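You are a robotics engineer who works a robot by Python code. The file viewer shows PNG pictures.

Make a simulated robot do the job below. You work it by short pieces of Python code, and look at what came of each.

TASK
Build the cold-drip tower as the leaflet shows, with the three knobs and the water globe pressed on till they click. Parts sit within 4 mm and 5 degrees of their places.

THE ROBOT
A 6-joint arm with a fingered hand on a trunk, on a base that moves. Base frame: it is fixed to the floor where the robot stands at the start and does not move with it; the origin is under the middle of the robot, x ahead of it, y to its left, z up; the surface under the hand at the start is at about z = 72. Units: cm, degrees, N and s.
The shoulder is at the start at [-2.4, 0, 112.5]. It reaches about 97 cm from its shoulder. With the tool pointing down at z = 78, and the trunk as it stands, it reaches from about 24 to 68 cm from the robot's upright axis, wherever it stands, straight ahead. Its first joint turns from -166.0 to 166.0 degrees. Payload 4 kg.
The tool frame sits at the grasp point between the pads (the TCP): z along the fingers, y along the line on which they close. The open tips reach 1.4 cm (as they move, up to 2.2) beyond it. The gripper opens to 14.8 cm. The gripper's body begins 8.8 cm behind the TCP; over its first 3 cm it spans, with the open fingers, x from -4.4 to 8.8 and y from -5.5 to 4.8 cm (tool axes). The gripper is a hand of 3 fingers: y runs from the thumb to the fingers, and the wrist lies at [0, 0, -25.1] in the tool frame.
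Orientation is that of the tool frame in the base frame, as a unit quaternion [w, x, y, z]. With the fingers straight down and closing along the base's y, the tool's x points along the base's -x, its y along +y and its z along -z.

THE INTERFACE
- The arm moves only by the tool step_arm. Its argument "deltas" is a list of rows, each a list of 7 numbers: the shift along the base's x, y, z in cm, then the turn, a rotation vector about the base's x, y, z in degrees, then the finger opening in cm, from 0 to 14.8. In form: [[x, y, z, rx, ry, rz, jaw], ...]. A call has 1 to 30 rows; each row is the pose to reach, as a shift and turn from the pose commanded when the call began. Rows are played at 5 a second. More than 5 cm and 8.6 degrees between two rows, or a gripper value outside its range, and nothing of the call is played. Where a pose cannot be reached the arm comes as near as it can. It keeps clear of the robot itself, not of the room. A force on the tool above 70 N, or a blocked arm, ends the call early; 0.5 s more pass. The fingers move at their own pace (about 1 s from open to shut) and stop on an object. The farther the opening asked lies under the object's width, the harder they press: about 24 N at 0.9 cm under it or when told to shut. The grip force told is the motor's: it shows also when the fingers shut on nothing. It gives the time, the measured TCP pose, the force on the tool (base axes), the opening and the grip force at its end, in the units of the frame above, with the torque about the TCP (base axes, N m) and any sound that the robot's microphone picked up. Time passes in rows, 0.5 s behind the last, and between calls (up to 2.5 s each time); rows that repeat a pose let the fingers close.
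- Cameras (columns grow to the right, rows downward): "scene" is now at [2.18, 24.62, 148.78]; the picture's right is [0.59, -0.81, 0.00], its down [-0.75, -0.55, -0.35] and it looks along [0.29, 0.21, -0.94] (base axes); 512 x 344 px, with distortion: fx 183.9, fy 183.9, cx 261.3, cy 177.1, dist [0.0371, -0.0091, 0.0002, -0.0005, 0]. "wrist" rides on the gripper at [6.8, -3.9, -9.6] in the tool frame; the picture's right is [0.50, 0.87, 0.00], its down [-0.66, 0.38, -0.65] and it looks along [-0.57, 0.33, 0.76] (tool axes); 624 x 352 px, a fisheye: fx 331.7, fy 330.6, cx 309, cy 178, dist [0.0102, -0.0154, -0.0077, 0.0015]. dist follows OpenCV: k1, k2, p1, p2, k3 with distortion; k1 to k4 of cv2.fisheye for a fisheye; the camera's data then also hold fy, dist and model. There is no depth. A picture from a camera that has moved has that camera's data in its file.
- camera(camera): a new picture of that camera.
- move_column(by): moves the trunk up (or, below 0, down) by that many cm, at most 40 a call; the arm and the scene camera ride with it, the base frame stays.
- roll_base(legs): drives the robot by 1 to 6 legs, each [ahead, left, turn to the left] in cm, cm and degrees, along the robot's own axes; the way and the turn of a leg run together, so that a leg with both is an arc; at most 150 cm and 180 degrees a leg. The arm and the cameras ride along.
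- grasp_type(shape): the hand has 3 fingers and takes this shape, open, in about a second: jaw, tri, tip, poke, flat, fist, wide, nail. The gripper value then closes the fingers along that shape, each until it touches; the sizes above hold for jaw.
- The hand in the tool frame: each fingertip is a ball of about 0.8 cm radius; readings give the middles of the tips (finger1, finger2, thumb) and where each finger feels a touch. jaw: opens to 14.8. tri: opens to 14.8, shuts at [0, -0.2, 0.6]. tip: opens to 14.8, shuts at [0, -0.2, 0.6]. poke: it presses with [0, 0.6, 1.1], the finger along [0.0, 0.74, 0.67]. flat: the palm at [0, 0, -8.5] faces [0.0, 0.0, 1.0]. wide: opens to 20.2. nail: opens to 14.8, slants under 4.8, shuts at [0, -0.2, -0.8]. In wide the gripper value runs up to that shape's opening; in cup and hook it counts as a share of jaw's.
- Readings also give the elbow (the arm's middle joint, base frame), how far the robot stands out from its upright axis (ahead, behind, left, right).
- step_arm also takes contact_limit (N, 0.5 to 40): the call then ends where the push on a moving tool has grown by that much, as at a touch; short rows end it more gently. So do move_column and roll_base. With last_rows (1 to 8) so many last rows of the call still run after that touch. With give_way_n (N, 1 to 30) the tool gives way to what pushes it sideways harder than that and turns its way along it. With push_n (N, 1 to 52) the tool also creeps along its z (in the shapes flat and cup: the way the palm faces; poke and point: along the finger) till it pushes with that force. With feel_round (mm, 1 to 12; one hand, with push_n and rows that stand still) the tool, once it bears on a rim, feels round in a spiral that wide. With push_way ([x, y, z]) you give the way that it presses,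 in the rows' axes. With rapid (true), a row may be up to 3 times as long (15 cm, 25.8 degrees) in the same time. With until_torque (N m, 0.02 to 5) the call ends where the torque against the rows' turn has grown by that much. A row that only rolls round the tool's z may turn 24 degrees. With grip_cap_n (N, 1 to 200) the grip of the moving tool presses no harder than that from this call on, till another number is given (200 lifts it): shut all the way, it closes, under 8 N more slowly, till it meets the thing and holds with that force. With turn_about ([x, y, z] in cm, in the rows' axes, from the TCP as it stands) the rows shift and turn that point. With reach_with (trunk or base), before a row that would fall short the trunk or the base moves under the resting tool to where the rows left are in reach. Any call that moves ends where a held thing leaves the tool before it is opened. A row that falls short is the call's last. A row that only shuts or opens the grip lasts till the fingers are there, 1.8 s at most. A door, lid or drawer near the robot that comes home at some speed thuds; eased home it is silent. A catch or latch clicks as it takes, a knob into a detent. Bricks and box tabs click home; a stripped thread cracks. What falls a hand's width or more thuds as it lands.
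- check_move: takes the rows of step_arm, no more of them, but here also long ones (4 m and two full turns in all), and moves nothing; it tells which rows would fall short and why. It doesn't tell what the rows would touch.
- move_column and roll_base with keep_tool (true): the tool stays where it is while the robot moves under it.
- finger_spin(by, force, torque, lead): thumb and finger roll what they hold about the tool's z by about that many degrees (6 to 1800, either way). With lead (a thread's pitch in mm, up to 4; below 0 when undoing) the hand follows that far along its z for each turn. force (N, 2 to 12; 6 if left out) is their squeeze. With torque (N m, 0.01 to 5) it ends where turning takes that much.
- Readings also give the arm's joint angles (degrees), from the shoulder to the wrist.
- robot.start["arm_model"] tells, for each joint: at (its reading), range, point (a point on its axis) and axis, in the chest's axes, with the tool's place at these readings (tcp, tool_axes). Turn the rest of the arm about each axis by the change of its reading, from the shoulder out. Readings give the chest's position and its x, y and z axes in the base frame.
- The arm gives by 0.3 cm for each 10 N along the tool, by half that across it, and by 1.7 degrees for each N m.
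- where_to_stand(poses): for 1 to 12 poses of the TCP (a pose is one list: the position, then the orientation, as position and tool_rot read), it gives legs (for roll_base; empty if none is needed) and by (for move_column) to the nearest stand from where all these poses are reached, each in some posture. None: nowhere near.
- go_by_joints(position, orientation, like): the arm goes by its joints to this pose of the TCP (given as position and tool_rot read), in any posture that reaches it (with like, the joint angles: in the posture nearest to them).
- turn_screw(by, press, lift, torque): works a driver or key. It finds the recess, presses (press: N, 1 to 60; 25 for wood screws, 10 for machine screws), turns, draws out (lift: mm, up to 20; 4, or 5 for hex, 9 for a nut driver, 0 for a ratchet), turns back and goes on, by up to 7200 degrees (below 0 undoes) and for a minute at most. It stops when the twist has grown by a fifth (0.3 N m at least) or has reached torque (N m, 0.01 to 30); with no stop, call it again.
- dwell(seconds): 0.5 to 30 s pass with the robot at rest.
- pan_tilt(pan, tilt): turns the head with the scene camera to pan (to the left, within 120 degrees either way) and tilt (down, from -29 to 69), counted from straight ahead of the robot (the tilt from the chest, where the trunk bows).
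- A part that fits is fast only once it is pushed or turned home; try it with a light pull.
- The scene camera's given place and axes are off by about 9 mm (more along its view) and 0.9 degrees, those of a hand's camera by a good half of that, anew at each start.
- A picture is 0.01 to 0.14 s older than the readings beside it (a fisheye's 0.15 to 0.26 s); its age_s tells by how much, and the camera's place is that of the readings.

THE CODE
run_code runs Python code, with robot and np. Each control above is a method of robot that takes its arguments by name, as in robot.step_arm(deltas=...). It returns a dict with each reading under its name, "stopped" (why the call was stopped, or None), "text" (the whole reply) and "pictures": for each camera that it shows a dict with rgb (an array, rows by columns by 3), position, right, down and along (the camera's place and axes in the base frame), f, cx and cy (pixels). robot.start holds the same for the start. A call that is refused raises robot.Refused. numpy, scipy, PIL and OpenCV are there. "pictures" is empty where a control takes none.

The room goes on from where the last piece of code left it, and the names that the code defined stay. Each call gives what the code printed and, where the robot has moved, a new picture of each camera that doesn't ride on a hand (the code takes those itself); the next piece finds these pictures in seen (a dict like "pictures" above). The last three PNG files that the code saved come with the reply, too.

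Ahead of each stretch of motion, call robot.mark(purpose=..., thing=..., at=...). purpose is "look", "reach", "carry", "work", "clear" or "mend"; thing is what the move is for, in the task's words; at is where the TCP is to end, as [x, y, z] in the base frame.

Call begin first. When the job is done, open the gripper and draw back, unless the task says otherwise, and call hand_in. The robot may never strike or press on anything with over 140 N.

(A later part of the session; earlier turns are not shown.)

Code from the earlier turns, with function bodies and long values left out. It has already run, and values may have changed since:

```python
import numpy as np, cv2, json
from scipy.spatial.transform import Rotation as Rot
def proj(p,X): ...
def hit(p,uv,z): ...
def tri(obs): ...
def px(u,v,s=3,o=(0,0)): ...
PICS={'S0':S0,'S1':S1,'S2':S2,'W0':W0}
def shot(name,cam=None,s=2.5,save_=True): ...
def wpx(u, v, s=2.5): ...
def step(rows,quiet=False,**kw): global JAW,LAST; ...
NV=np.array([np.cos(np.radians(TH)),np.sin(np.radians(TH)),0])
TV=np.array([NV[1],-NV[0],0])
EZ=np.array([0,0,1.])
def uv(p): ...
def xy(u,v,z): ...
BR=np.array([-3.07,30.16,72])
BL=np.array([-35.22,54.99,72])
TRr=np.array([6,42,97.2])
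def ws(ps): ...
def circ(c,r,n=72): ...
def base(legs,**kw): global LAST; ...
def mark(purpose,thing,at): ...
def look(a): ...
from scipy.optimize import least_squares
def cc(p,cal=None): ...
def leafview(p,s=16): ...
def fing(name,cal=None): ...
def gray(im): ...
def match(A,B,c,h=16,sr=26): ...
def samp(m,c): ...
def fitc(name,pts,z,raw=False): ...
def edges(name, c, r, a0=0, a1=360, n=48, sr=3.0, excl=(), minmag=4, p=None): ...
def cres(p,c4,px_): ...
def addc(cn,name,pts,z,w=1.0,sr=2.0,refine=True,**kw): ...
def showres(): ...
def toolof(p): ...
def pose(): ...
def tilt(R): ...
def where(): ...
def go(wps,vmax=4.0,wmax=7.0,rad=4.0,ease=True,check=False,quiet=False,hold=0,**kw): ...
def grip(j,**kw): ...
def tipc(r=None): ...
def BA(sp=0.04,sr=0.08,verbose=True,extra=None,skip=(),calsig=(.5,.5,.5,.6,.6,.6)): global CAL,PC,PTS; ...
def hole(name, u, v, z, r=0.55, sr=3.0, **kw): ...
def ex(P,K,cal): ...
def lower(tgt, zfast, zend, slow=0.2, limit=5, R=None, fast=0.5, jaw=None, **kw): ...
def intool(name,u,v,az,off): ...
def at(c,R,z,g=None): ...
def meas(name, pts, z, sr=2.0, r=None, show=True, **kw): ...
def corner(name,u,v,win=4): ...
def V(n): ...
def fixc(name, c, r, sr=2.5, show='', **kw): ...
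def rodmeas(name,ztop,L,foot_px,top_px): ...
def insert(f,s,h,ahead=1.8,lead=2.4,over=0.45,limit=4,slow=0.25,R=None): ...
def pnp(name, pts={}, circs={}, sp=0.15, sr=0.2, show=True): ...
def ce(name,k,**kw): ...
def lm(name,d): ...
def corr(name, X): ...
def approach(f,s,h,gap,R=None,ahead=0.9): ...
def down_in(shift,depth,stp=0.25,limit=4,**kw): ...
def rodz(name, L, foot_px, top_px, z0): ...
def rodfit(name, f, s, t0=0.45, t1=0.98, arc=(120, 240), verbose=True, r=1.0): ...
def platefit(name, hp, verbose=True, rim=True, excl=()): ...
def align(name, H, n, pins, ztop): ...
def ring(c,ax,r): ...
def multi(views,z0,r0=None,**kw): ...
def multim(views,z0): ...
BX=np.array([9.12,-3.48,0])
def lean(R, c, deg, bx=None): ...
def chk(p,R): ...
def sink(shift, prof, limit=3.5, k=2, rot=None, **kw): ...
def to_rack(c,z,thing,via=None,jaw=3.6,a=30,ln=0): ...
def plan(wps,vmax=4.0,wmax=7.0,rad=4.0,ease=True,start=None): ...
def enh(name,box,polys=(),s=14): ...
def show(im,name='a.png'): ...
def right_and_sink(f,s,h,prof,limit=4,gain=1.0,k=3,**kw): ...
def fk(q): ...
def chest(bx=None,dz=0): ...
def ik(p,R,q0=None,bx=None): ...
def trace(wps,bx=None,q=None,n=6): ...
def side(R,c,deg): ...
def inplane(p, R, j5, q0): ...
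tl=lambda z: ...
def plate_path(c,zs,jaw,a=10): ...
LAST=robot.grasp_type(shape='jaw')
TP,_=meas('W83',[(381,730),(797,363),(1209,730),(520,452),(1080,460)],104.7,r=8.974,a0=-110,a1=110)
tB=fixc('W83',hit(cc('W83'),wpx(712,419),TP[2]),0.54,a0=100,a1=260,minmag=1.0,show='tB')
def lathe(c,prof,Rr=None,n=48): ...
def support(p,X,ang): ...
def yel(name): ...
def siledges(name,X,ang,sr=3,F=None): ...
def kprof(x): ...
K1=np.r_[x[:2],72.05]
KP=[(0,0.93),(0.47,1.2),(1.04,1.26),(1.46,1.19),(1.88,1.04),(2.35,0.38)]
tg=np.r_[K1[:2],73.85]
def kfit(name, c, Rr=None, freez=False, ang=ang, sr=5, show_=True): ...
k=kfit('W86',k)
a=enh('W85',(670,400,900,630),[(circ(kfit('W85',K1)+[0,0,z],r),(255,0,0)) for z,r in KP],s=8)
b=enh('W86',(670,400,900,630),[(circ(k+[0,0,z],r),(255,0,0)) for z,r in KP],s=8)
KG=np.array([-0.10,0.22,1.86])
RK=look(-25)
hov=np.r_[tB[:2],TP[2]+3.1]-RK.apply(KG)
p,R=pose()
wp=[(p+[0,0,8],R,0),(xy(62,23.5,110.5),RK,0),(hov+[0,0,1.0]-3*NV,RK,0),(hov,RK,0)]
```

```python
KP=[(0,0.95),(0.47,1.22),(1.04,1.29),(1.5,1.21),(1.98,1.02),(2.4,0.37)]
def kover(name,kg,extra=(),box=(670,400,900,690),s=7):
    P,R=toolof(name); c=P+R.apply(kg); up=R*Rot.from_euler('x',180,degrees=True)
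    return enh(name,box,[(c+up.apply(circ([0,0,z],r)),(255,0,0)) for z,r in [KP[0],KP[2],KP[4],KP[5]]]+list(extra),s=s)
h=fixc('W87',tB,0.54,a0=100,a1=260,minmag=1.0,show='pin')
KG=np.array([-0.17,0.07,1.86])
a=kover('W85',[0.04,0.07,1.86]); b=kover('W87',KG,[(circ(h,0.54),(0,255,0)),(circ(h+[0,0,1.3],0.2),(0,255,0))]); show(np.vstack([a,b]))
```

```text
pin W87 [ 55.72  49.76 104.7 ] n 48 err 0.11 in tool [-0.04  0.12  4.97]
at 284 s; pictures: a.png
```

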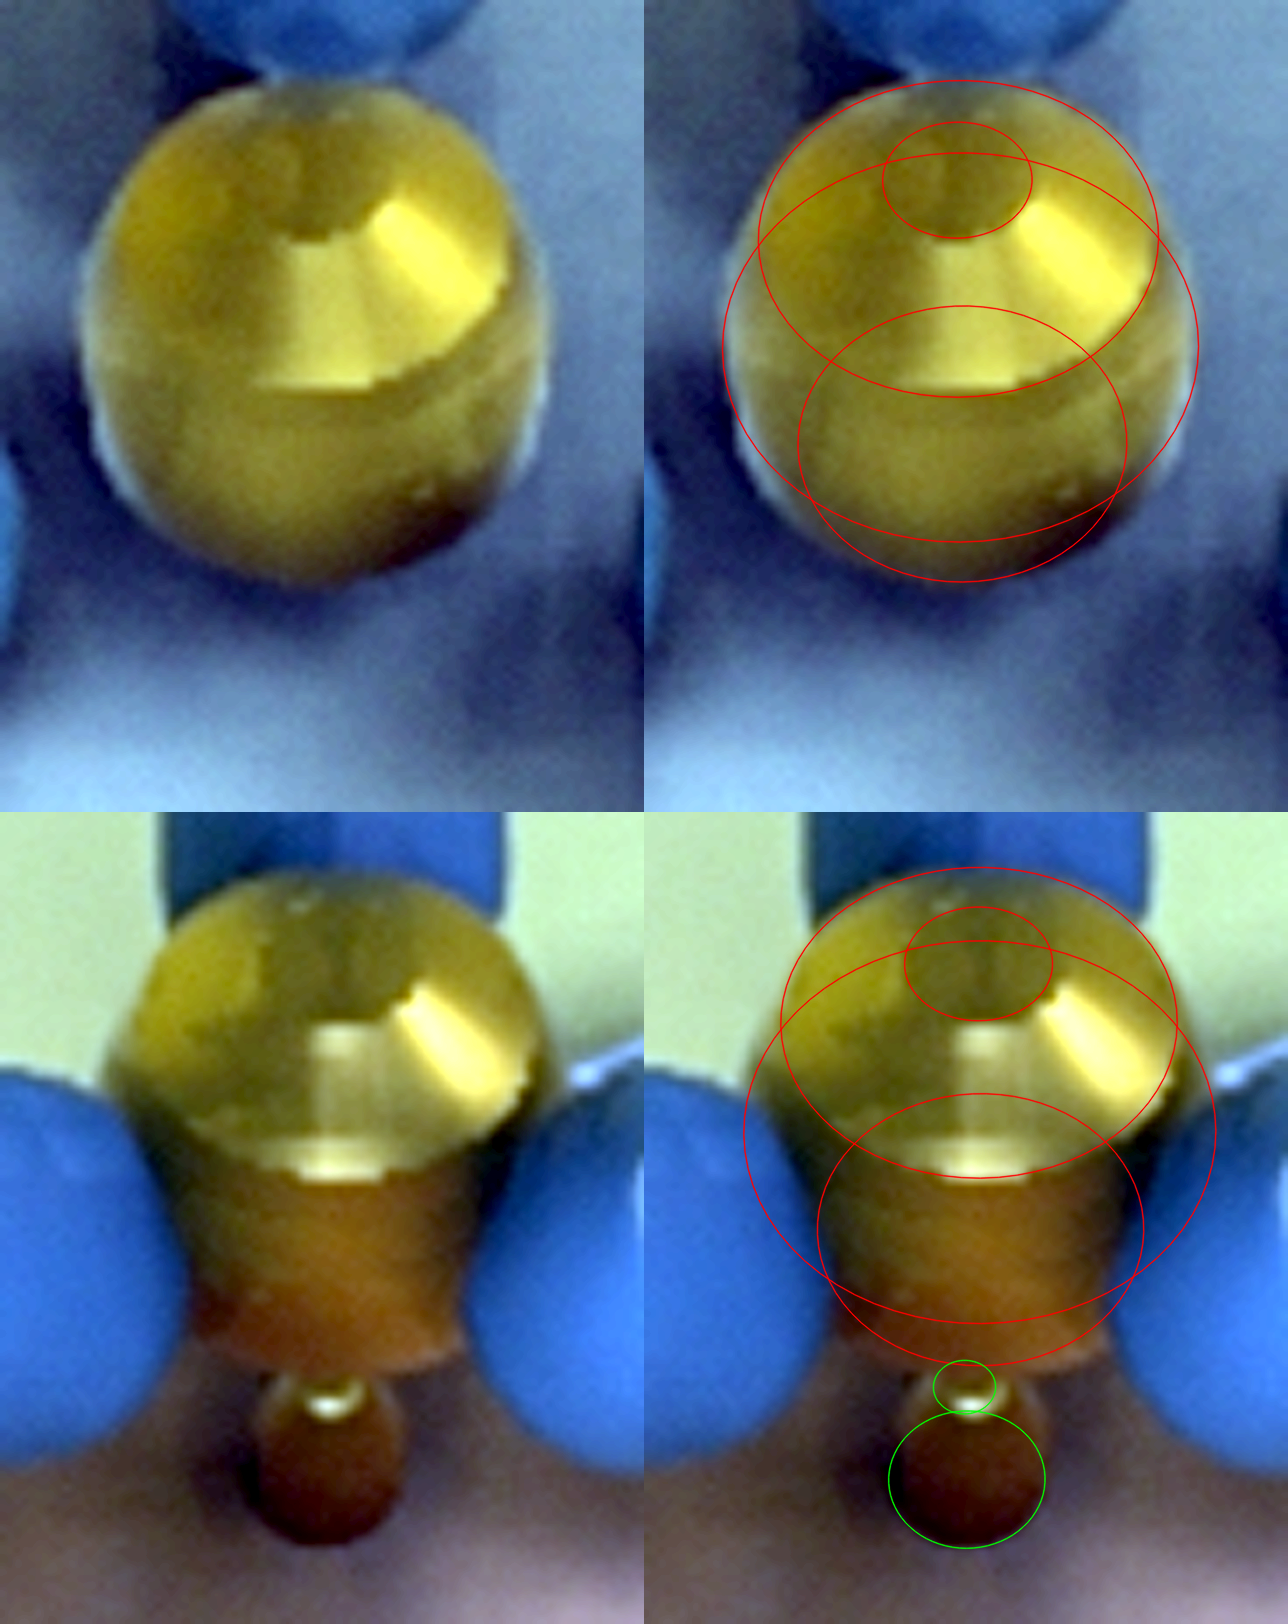

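```python
P,R=toolof('W87'); KG=np.array([-0.135,0.05,1.86]); kf=P+R.apply(KG); sh=h-kf+R.apply([-0.02,-0.03,0]); print(uv(sh))
r=sink(sh,[(1.4,0.35),(3.3,0.19)],limit=5,k=3); print(r['text'][:900]); shot('W88')
```

```text
[-0.08  0.01 -3.11]
tool [ 55.73  49.52 106.4 ] tilt [0.15 0.4 ] reading [ 55.67  49.47 106.28] [0.08 0.48] tips [[1.43, 0.8, 0.47], [-1.39, 0.65, 0.42], [-0.05, -1.7, 0.5]]
sank 3.27 ran out of 14 [-0.2, -0.3, 3.2] 2.18 24.4 ['heard: snap']
t: 287.7
position: [74.25, 5.75, 106.28]
tool_rot: [0.003, 0.02, 1.0, 0.003]
contact_force: [-0.2, -0.3, 3.2]
moment: [-0.04, -0.03, 0.0]
grip_width: 2.18
grasp_force: 24.4
shape: jaw
fingertips: [[1.43, 0.8, 0.47], [-1.39, 0.65, 0.42], [-0.05, -1.7, 0.5]]
touch: [[1.08, 0.5, 0.35], [-1.09, 0.39, 0.42], [0.0, -1.23, 0.48]]
joint angles: [46.1, 47.4, 0.0, 44.9, 5.7, 82.1, -80.7]
elbow: [39.72, 0.99, 132.24]
joints allow a turn about the tool's z of: [250.0, -90.0]
trunk travel left (down, up): [-27.5, 4.2]
robot x, y, heading: [9.12, -3.48, 53.7]
stands out: [51.3, 27.8, 34.4, 52.2]
chest position: [6.35, -7.59, 112.94]
chest axes: [[0.5888, 0.7974, -0.1321], [-0.8044, 0.594, -0.0001], [0.0784, 0.1063, 0.9912]]
head pan, tilt: [-10.1, 62.1]
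heard: snap
at 288 s; pictures: scene, W88.png
```

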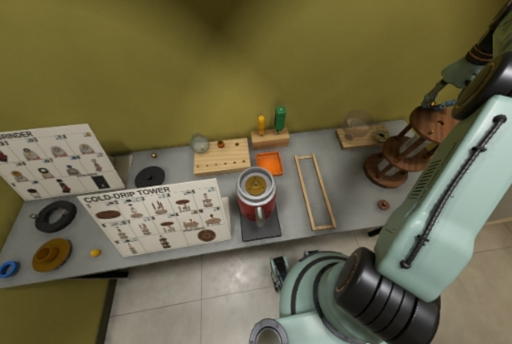

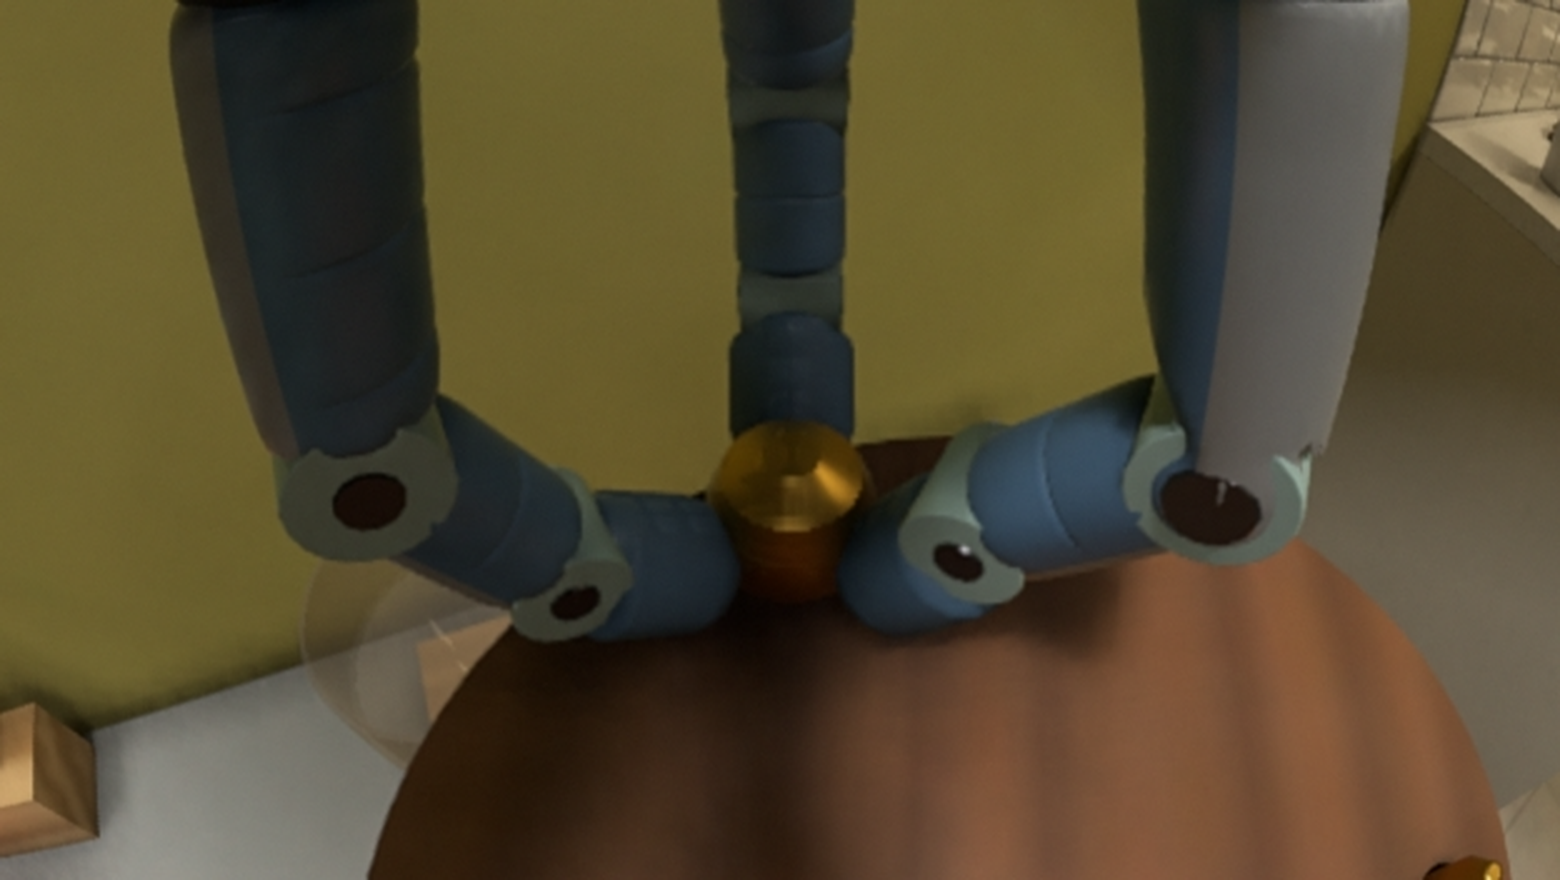

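```python
def heard(r): return [l for l in r['text'].split('\n') if l.startswith('heard') or l.startswith('mean')]
p,R=pose(); mark('work','knob',p+[0,0,0.35])
r=step([[0,0,z,0,0,0,0] for z in (0.1,0.2,0.28,0.35,0.35,0.35,0.35)],contact_limit=6.5,quiet=True); print(r['stopped'],r['contact_force'],heard(r)); where(); shot('W89')
for n in ('W88','W89'): meas(n,[(372,870),(470,690),(1300,545),(1440,700),(1500,850)],104.7,r=8.974,a0=50,a1=100) if False else None
A=PICS['W88']['rgb'][::-1,::-1]; B=PICS['W89']['rgb'][::-1,::-1]
show(cv2.resize(np.vstack([A[150:,100:624],B[150:,100:624]]),None,fx=3,fy=3,interpolation=cv2.INTER_CUBIC))
```

```text
None [-0.1, -0.1, -2.3] ['mean force: [-0.08, 0.06, -1.92]']
tool [ 55.58  49.51 106.5 ] tilt [0.01 0.45] reading [ 55.64  49.47 106.4 ] [0.08 0.48] tips [[1.47, 0.81, 0.42], [-1.39, 0.65, 0.42], [-0.05, -1.7, 0.5]]
at 289 s; pictures: scene, W89.png, a.png
```

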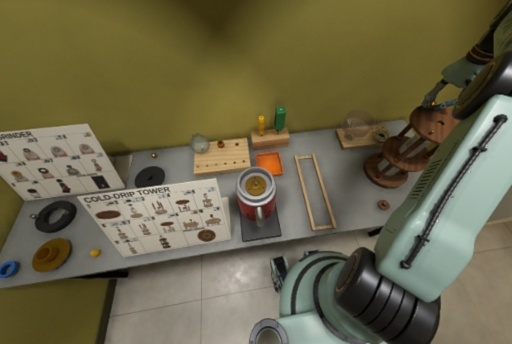

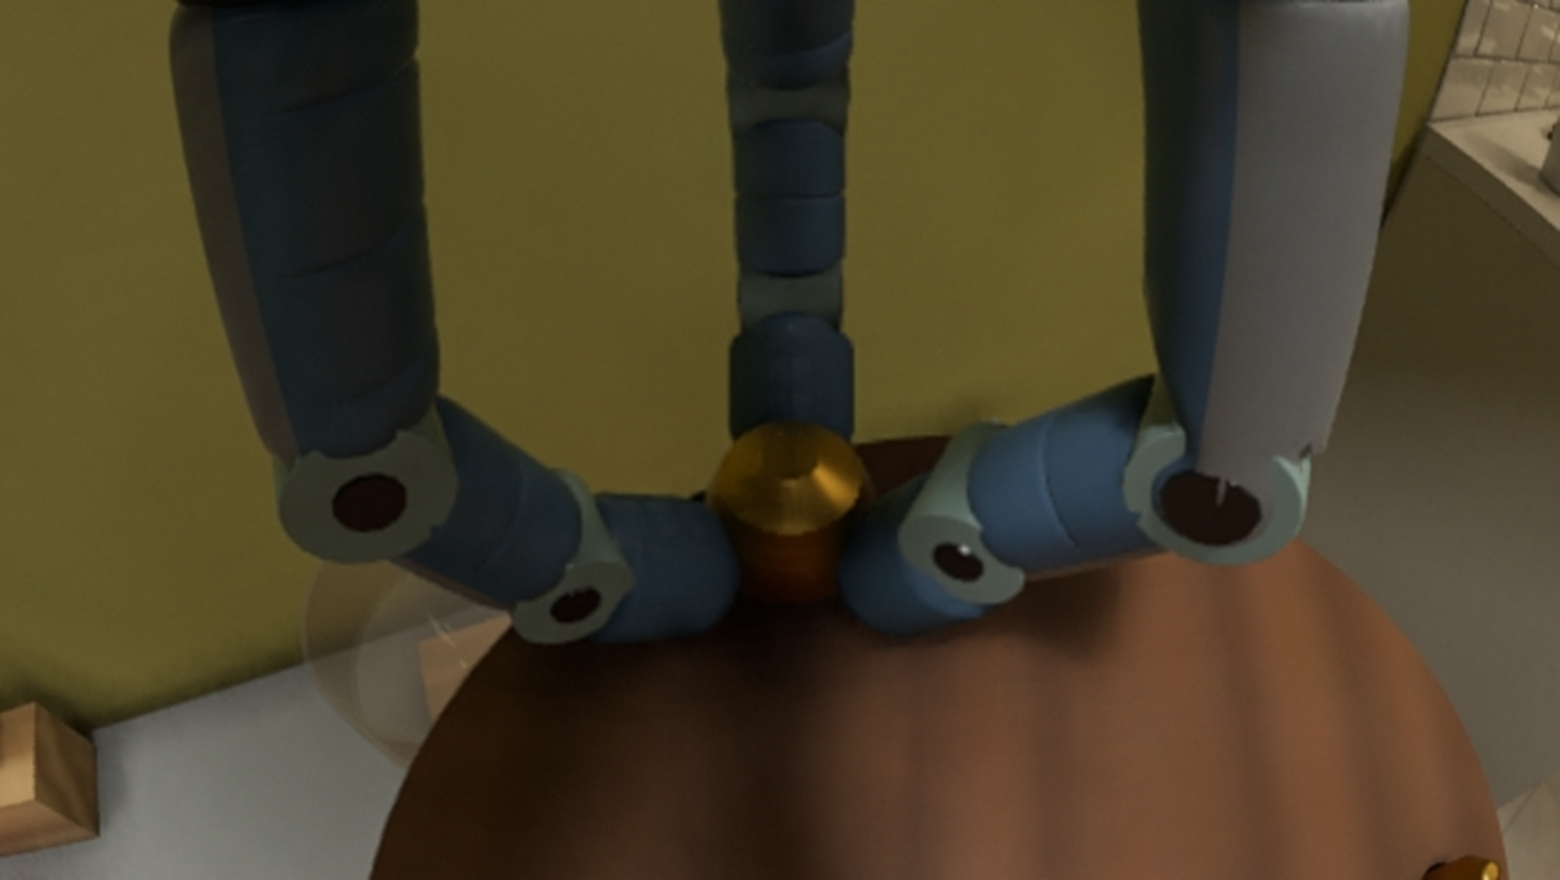

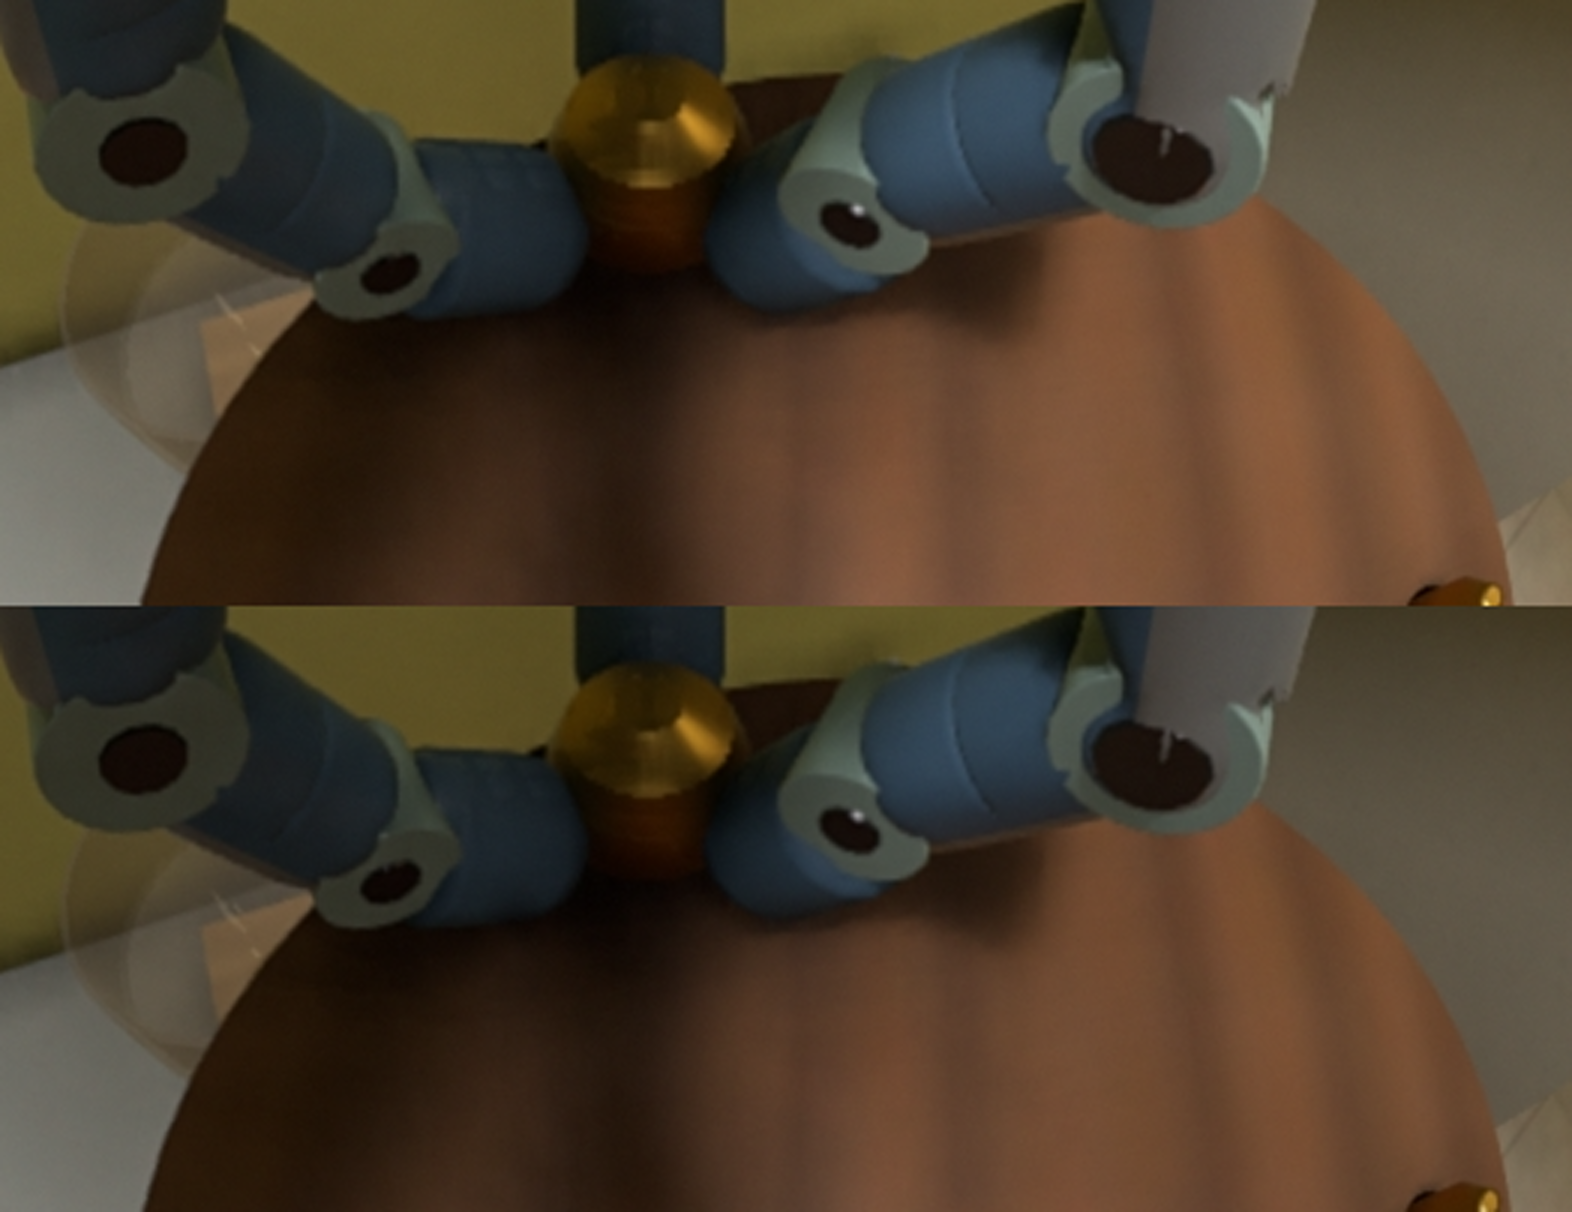

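```python
p,R=pose(); mark('clear','knob',p+[0,0,5])
step([[0,0,-0.2,0,0,0,1.5],[0,0,-0.2,0,0,0,3.8],[0,0,-0.2,0,0,0,3.8],[0,0,0.8,0,0,0,3.8],[0,0,2.6,0,0,0,3.8],[0,0,4.2,0,0,0,3.8],[0,0,4.8,0,0,0,3.8],[0,0,4.8,0,0,0,3.8]],quiet=True); print(heard(LAST)); where(); shot('W90')
shot('S31')
c_=cc('S31')
for q in [(112,282),(105,310),(97,343),(130,274),(100,274),(272,262),(280,290),(365,236),(378,232)]:
    print(q,uv(hit(c_,np.array(q,float),0)),uv(hit(c_,np.array(q,float),66)))
print([ (k,PICS[k].get('r',{}).get('head pan, tilt'),PICS[k].get('r',{}).get('robot x, y, heading')) for k in PICS if k[0]=='S'])
```

```text
[]
tool [ 55.67  49.57 111.43] tilt [0.07 0.48] reading [ 55.69  49.42 111.35] [0.08 0.48] tips [[2.36, 1.33, 0.61], [-2.27, 1.3, 0.61], [0.05, -2.76, 0.62]]
(112, 282) [-112.71   21.18    0.  ] [-67.52  15.05  66.  ]
(105, 310) [-113.6     5.43    0.  ] [-68.02   6.25  66.  ]
(97, 343) [-114.43  -10.93    0.  ] [-68.49  -2.89  66.  ]
(130, 274) [-101.52   24.09    0.  ] [-61.27  16.68  66.  ]
(100, 274) [-121.94   27.76    0.  ] [-72.68  18.73  66.  ]
(272, 262) [-1.11 14.54  0.  ] [-5.15 11.35 66.  ]
(280, 290) [ 1.04 -3.31  0.  ] [-3.95  1.37 66.  ]
(365, 236) [73.83 21.26  0.  ] [36.73 15.1  66.  ]
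(378, 232) [85.07 22.59  0.  ] [43.01 15.84 66.  ]
[('S0', None, None), ('S1', None, None), ('S2', None, None), ('S3', [-10.1, 62.1], [0.04, -0.29, 88.2]), ('S5', [-10.1, 62.1], [9.1, -3.47, 53.7]), ('S39', [-10.1, 62.1], [9.12, -3.48, 53.7]), ('S30', [-10.1, 62.1], [9.12, -3.48, 53.7]), ('S31', [-10.1, 62.1], [9.12, -3.48, 53.7])]
at 292 s; pictures: scene, W90.png, S31.png
```

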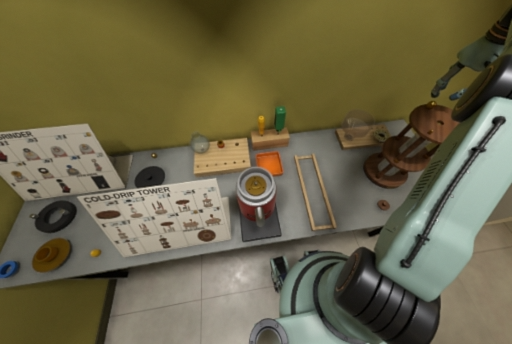

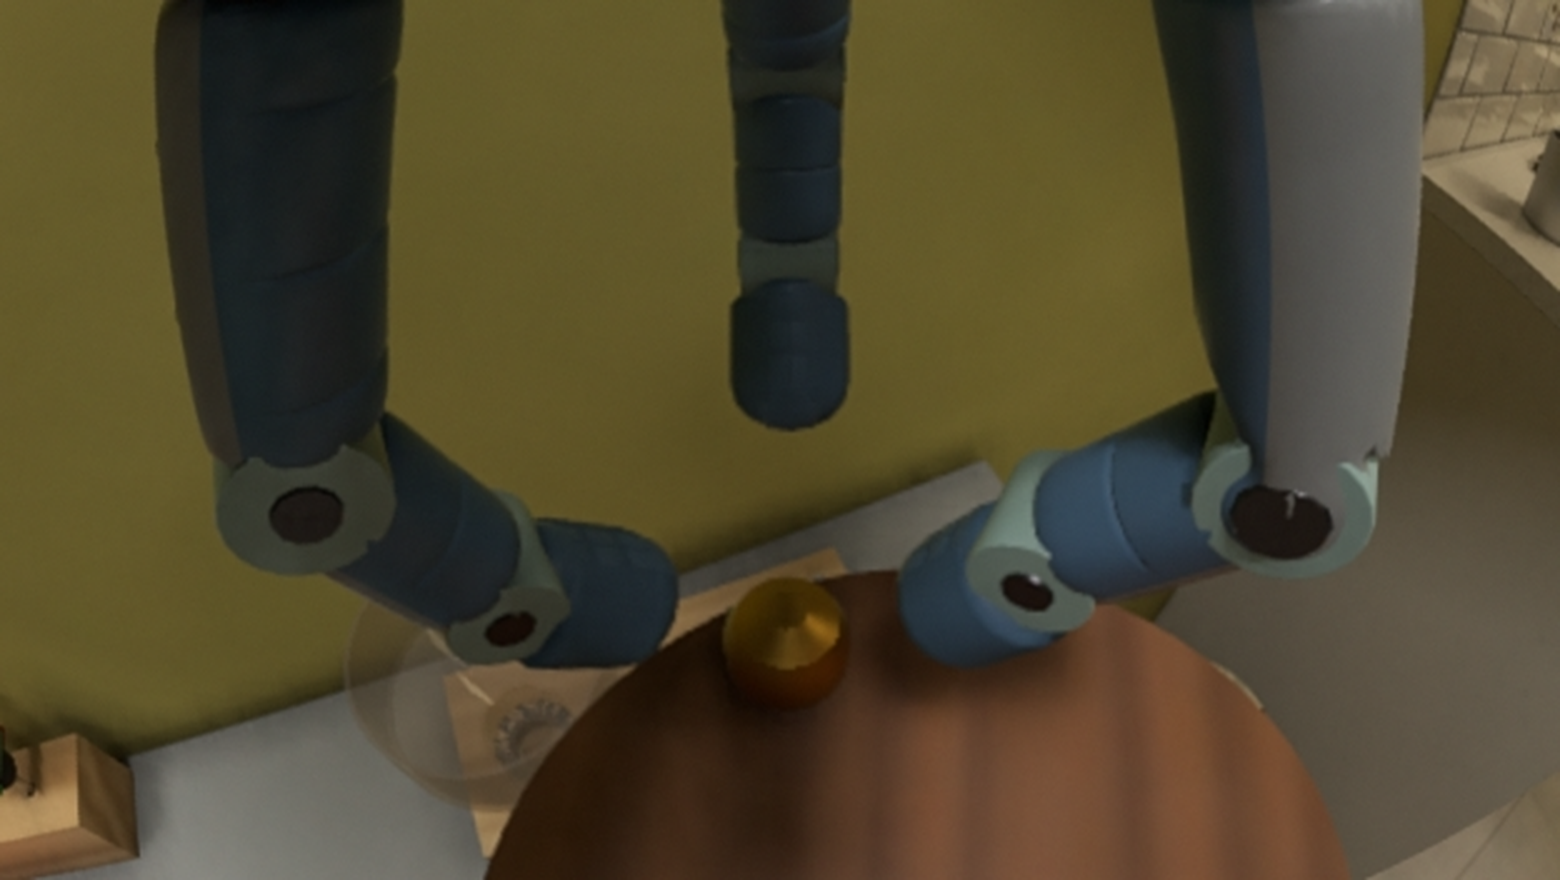

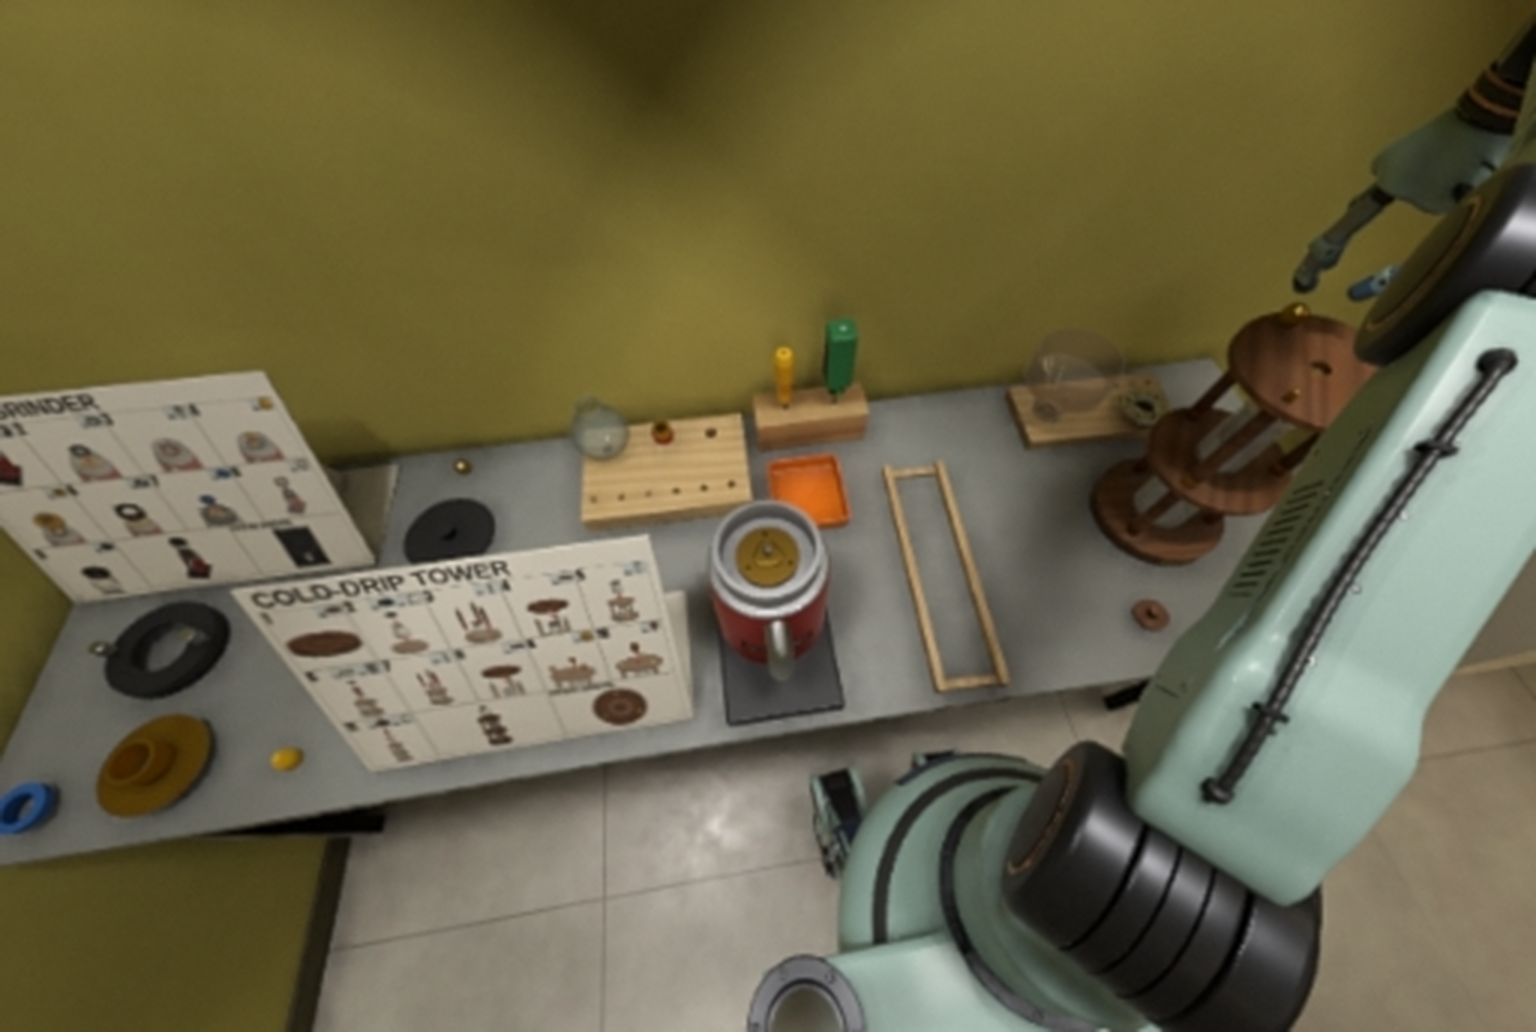

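```python
k2=kfit('W74',xy(-57,70,72.05),sr=4)
c74=cc('W74')
for q in [(420,240),(560,295),(725,357)]: print('wall',uv(hit(c74,wpx(*q),72.05)))
for q in [(424,263),(395,288),(176,475),(208,447),(18,285),(63,691),(185,878),(120,823)]: print(q,uv(hit(c74,wpx(*q),72.2)))
show(enh('W74',(0,0,620,520),[],s=3.1),'a.png')
cands=[]
for n,p_ in PICS.items():
    if n[0]!='W': continue
    c_=cc(n); 
    for nm,K in [('gtop',xy(-63,67,96)),('gbase',xy(-63,68,73))]:
        d=K-c_['position']
        if d@c_['along']<=0: continue
        q=np.array([623,351])-proj(c_,K[None])[0]
        if 5<q[0]<619 and 5<q[1]<347: cands.append((n,nm,round(np.linalg.norm(d)),np.round(q*2.5).tolist()))
print(cands)
```

```text
knob W74 [-56.74  70.01  72.05] err 0.5 in tool [-12.42  23.03  18.28]
wall [-70.59  74.79  72.05]
wall [-58.06  74.69  72.05]
wall [-47.36  74.86  72.05]
(424, 263) [-68.04  73.05  72.2 ]
(395, 288) [-67.84  70.48  72.2 ]
(176, 475) [-68.25  53.72  72.2 ]
(208, 447) [-68.05  56.07  72.2 ]
(18, 285) [-109.84   53.64   72.2 ]
(63, 691) [-63.08  41.63  72.2 ]
(185, 878) [-50.44  41.49  72.2 ]
(120, 823) [-54.83  40.47  72.2 ]
[('W1', 'gtop', 63, [154.0, 203.0]), ('W1', 'gbase', 75, [281.0, 416.0]), ('W2', 'gtop', 72, [1375.0, 124.0]), ('W2', 'gbase', 83, [1288.0, 332.0]), ('W3', 'gbase', 67, [617.0, 295.0]), ('W4', 'gtop', 66, [384.0, 27.0]), ('W4', 'gbase', 72, [433.0, 299.0]), ('W5', 'gtop', 74, [105.0, 200.0]), ('W5', 'gbase', 85, [220.0, 391.0]), ('W20', 'gtop', 58, [137.0, 14.0]), ('W20', 'gbase', 66, [263.0, 282.0]), ('W21', 'gbase', 62, [219.0, 188.0]), ('W22', 'gbase', 62, [219.0, 187.0]), ('W23', 'gbase', 64, [241.0, 241.0]), ('W29', 'gbase', 58, [246.0, 207.0]), ('W30', 'gbase', 58, [246.0, 206.0]), ('W35', 'gbase', 55, [280.0, 224.0]), ('W36', 'gbase', 55, [280.0, 224.0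]), ('W47', 'gbase', 62, [443.0, 157.0]), ('W48', 'gbase', 59, [419.0, 77.0]), ('W49', 'gbase', 59, [419.0, 76.0]), ('W65', 'gbase', 52, [324.0, 277.0]), ('W66', 'gbase', 55, [350.0, 332.0]), ('W70', 'gbase', 49, [366.0, 299.0]), ('W74', 'gbase', 46, [409.0, 326.0]), ('W78', 'gbase', 98, [62.0, 118.0]), ('W79', 'gbase', 95, [28.0, 35.0]), ('W80', 'gbase', 95, [28.0, 41.0])]
at 292 s; pictures: a.png
```

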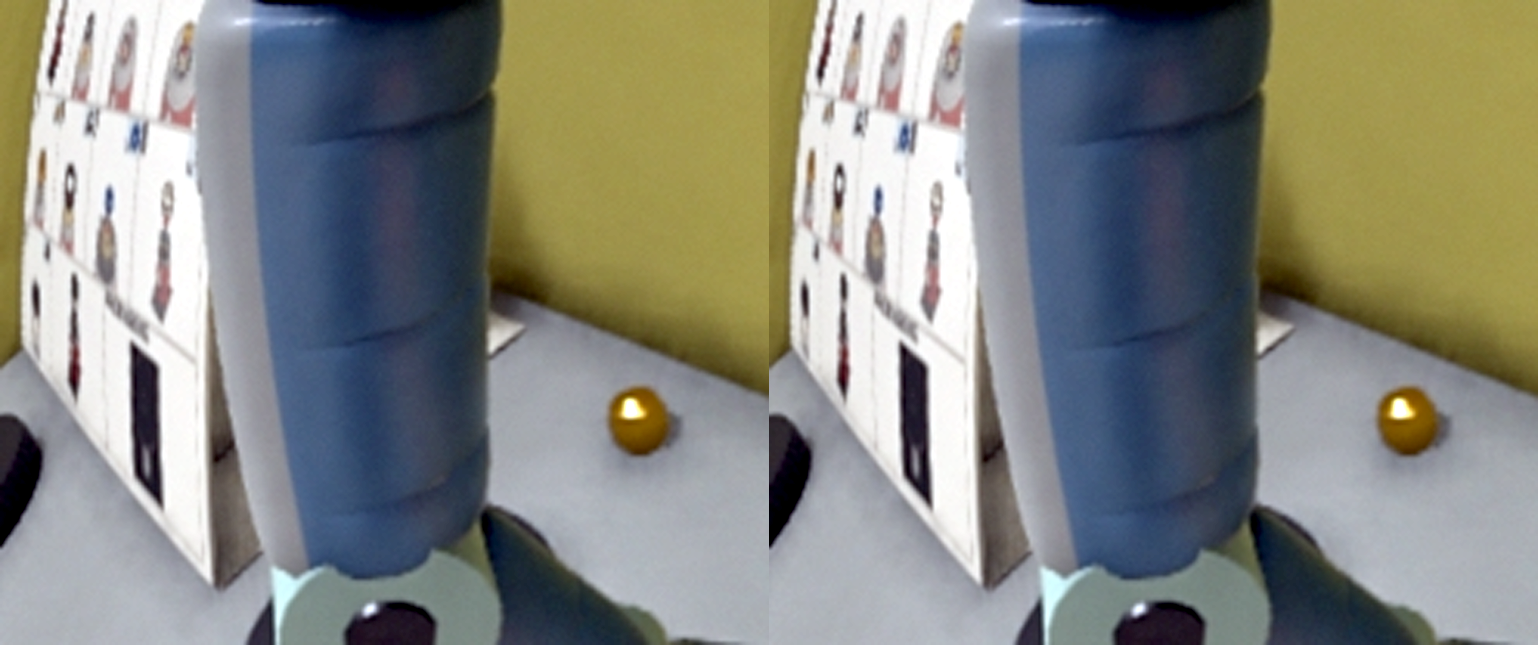

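```python
def goto(u,v,hd=None,**kw):
    global BX
    x,y,h=LAST['robot x, y, heading']; d=xy(u,v,0)-[x,y,0]; hh=np.radians(h)
    legs=[[d[0]*np.cos(hh)+d[1]*np.sin(hh),-d[0]*np.sin(hh)+d[1]*np.cos(hh),0]]
    r=base(legs,**kw); x,y,h=r['robot x, y, heading']; BX=np.array([x,y,0.]); return r
def tiltv(R,deg,az):
    # fingers lean toward table azimuth az (0 = right, 90 = wall)
    d=np.cos(np.radians(az))*TV+np.sin(np.radians(az))*NV; return Rot.from_rotvec(np.radians(deg)*np.cross(d,EZ))*R
R2=tiltv(look(-60),10,90); print(tilt(R2),uv(R2.apply([0,0,1])),uv(R2.apply([0,1,0])))
K2=k2.copy()
for z in (74,82,100): print(ik(np.r_[K2[:2],z],R2,bx=(-40,3.5,53.7),q0=[-14,60,0,60,0,60,10]))
mark('reach','knob',K2+[0,0,1.95])
goto(-40,3.5); where(); shot('S32')
```

```text
[0.   9.95] [ 0.    0.17 -0.98] [0.   0.98 0.17]
(array([-13.8324412 ,  68.84083571,   0.        ,  53.34180784,
        -6.54695359,  40.91030596,  18.91265562]), np.float64(1.0672114372818708e-06))
(array([-14.05111949,  59.70754679,   0.        ,  58.3372072 ,
        -6.14817231,  45.04377806,  18.51796029]), np.float64(1.1293765474503442e-06))
(array([-14.56870776,  45.98432168,   0.        ,  54.79502382,
        -5.08400616,  62.27534556,  17.03302286]), np.float64(4.5491836278049045e-07))
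{'t': 296.4, 'stopped': None, 'position': [35.98, 35.9, 111.24], 'tool_rot': [0.003, 0.019, 1.0, 0.003], 'contact_force': [0.5, 0.2, 0.0], 'moment': [0.01, 0.02, 0.0], 'grip_width': 3.88, 'grasp_force': 0.1}
  | joint angles: [46.6, 48.1, 0.0, 35.1, 5.8, 91.2, -80.3]
  | robot x, y, heading: [-28.71, 26.84, 53.6]
base uv [-39.1    4.02   0.  ] 53.6
tool [  6.78  50.38 111.31] tilt [0.03 0.38] reading [  6.95  50.35 111.24] [0.08 0.48] tips [[2.36, 1.33, 0.61], [-2.27, 1.3, 0.61], [0.05, -2.76, 0.62]]
at 296 s; pictures: scene, S32.png
```

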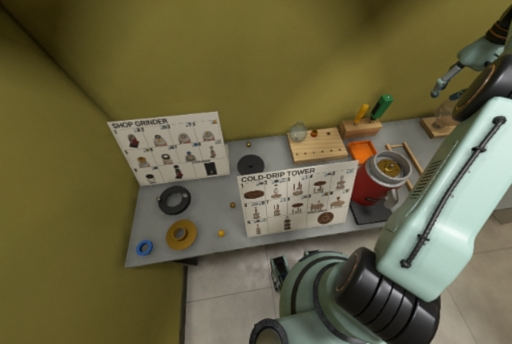

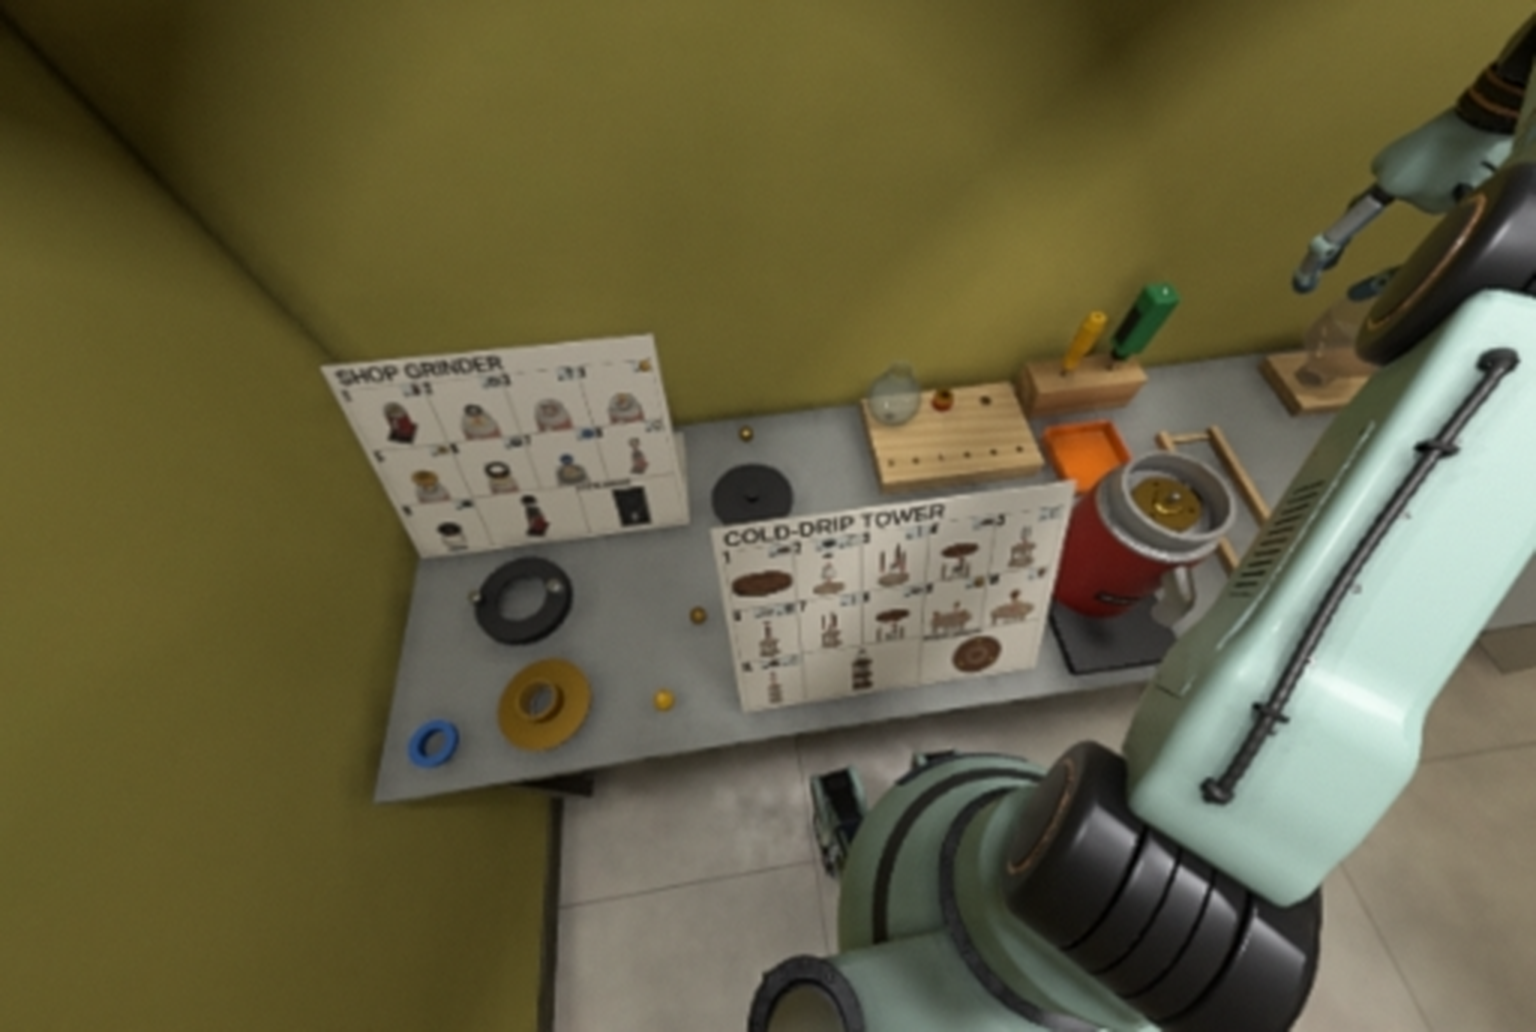

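```python
c32=cc('S32'); c31=cc('S31')
print('K2',uv(hit(c32,px(746,433),73.3)),uv(hit(c31,px(462,466),73.3)))
print('K3',uv(hit(c32,px(698,615),73.3)))
print('egg',uv(hit(c32,px(665,700),73.2)),uv(hit(c31,px(286,758),73.2)))
print('hole',uv(hit(c32,px(986,400),75.95)),uv(hit(c31,px(711,433),75.95)))
print('disc',uv(hit(c32,px(752,497),74)),uv(hit(c31,px(450,533),74)))
print('leaf TL',uv(tri([c32,c31],[px(711,528),px(233,592)])[0]) if False else '')
print('leaf BL',uv(hit(c32,px(745,712),72.2)),uv(hit(c31,px(373,770),72.2)))
print(uv(BL),uv(BR),uv(TRr))
```

```text
K2 [-56.    68.27  73.3 ] [-54.29  68.06  73.3 ]
K3 [-67.07  36.67  73.3 ]
egg [-72.47  25.48  73.2 ] [-70.92  25.69  73.2 ]
hole [-14.45  66.49  75.95] [-13.07  66.3   75.95]
disc [-56.72  54.83  74.  ] [-54.38  55.02  74.  ]
leaf TL 
leaf BL [-62.1   22.37  72.2 ] [-60.75  22.55  72.2 ]
[-61.3   22.51  72.  ] [-20.68  22.17  72.  ] [-20.61  37.08  97.2 ]
at 296 s; pictures: none, as the robot has not moved
```

```python
wp=[(xy(-42,58,103),tiltv(look(-52),6,90),3.8),(xy(-54,63.5,91),R2,3.8),(xy(-56.5,67.3,81),R2,3.8)]
go(wp,vmax=4.3,rad=5,check=True)
go(wp,vmax=4.3,rad=5,hold=1,quiet=True); where(); shot('W91'); shot('S33')
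```

```text
every row is in reach
fingertips at the last pose, as now bent (base frame): [[-5.3, 90.1, 80.7], [-1.7, 87.3, 80.7], [-5.9, 85.6, 80.0]]
tool [-56.37  67.41  81.15] tilt [ 0.19 10.05] reading [-56.36  67.22  80.98] [0.26 9.96] tips [[2.36, 1.33, 0.61], [-2.27, 1.3, 0.61], [0.05, -2.76, 0.62]]
at 301 s; pictures: scene, W91.png, S33.png
```

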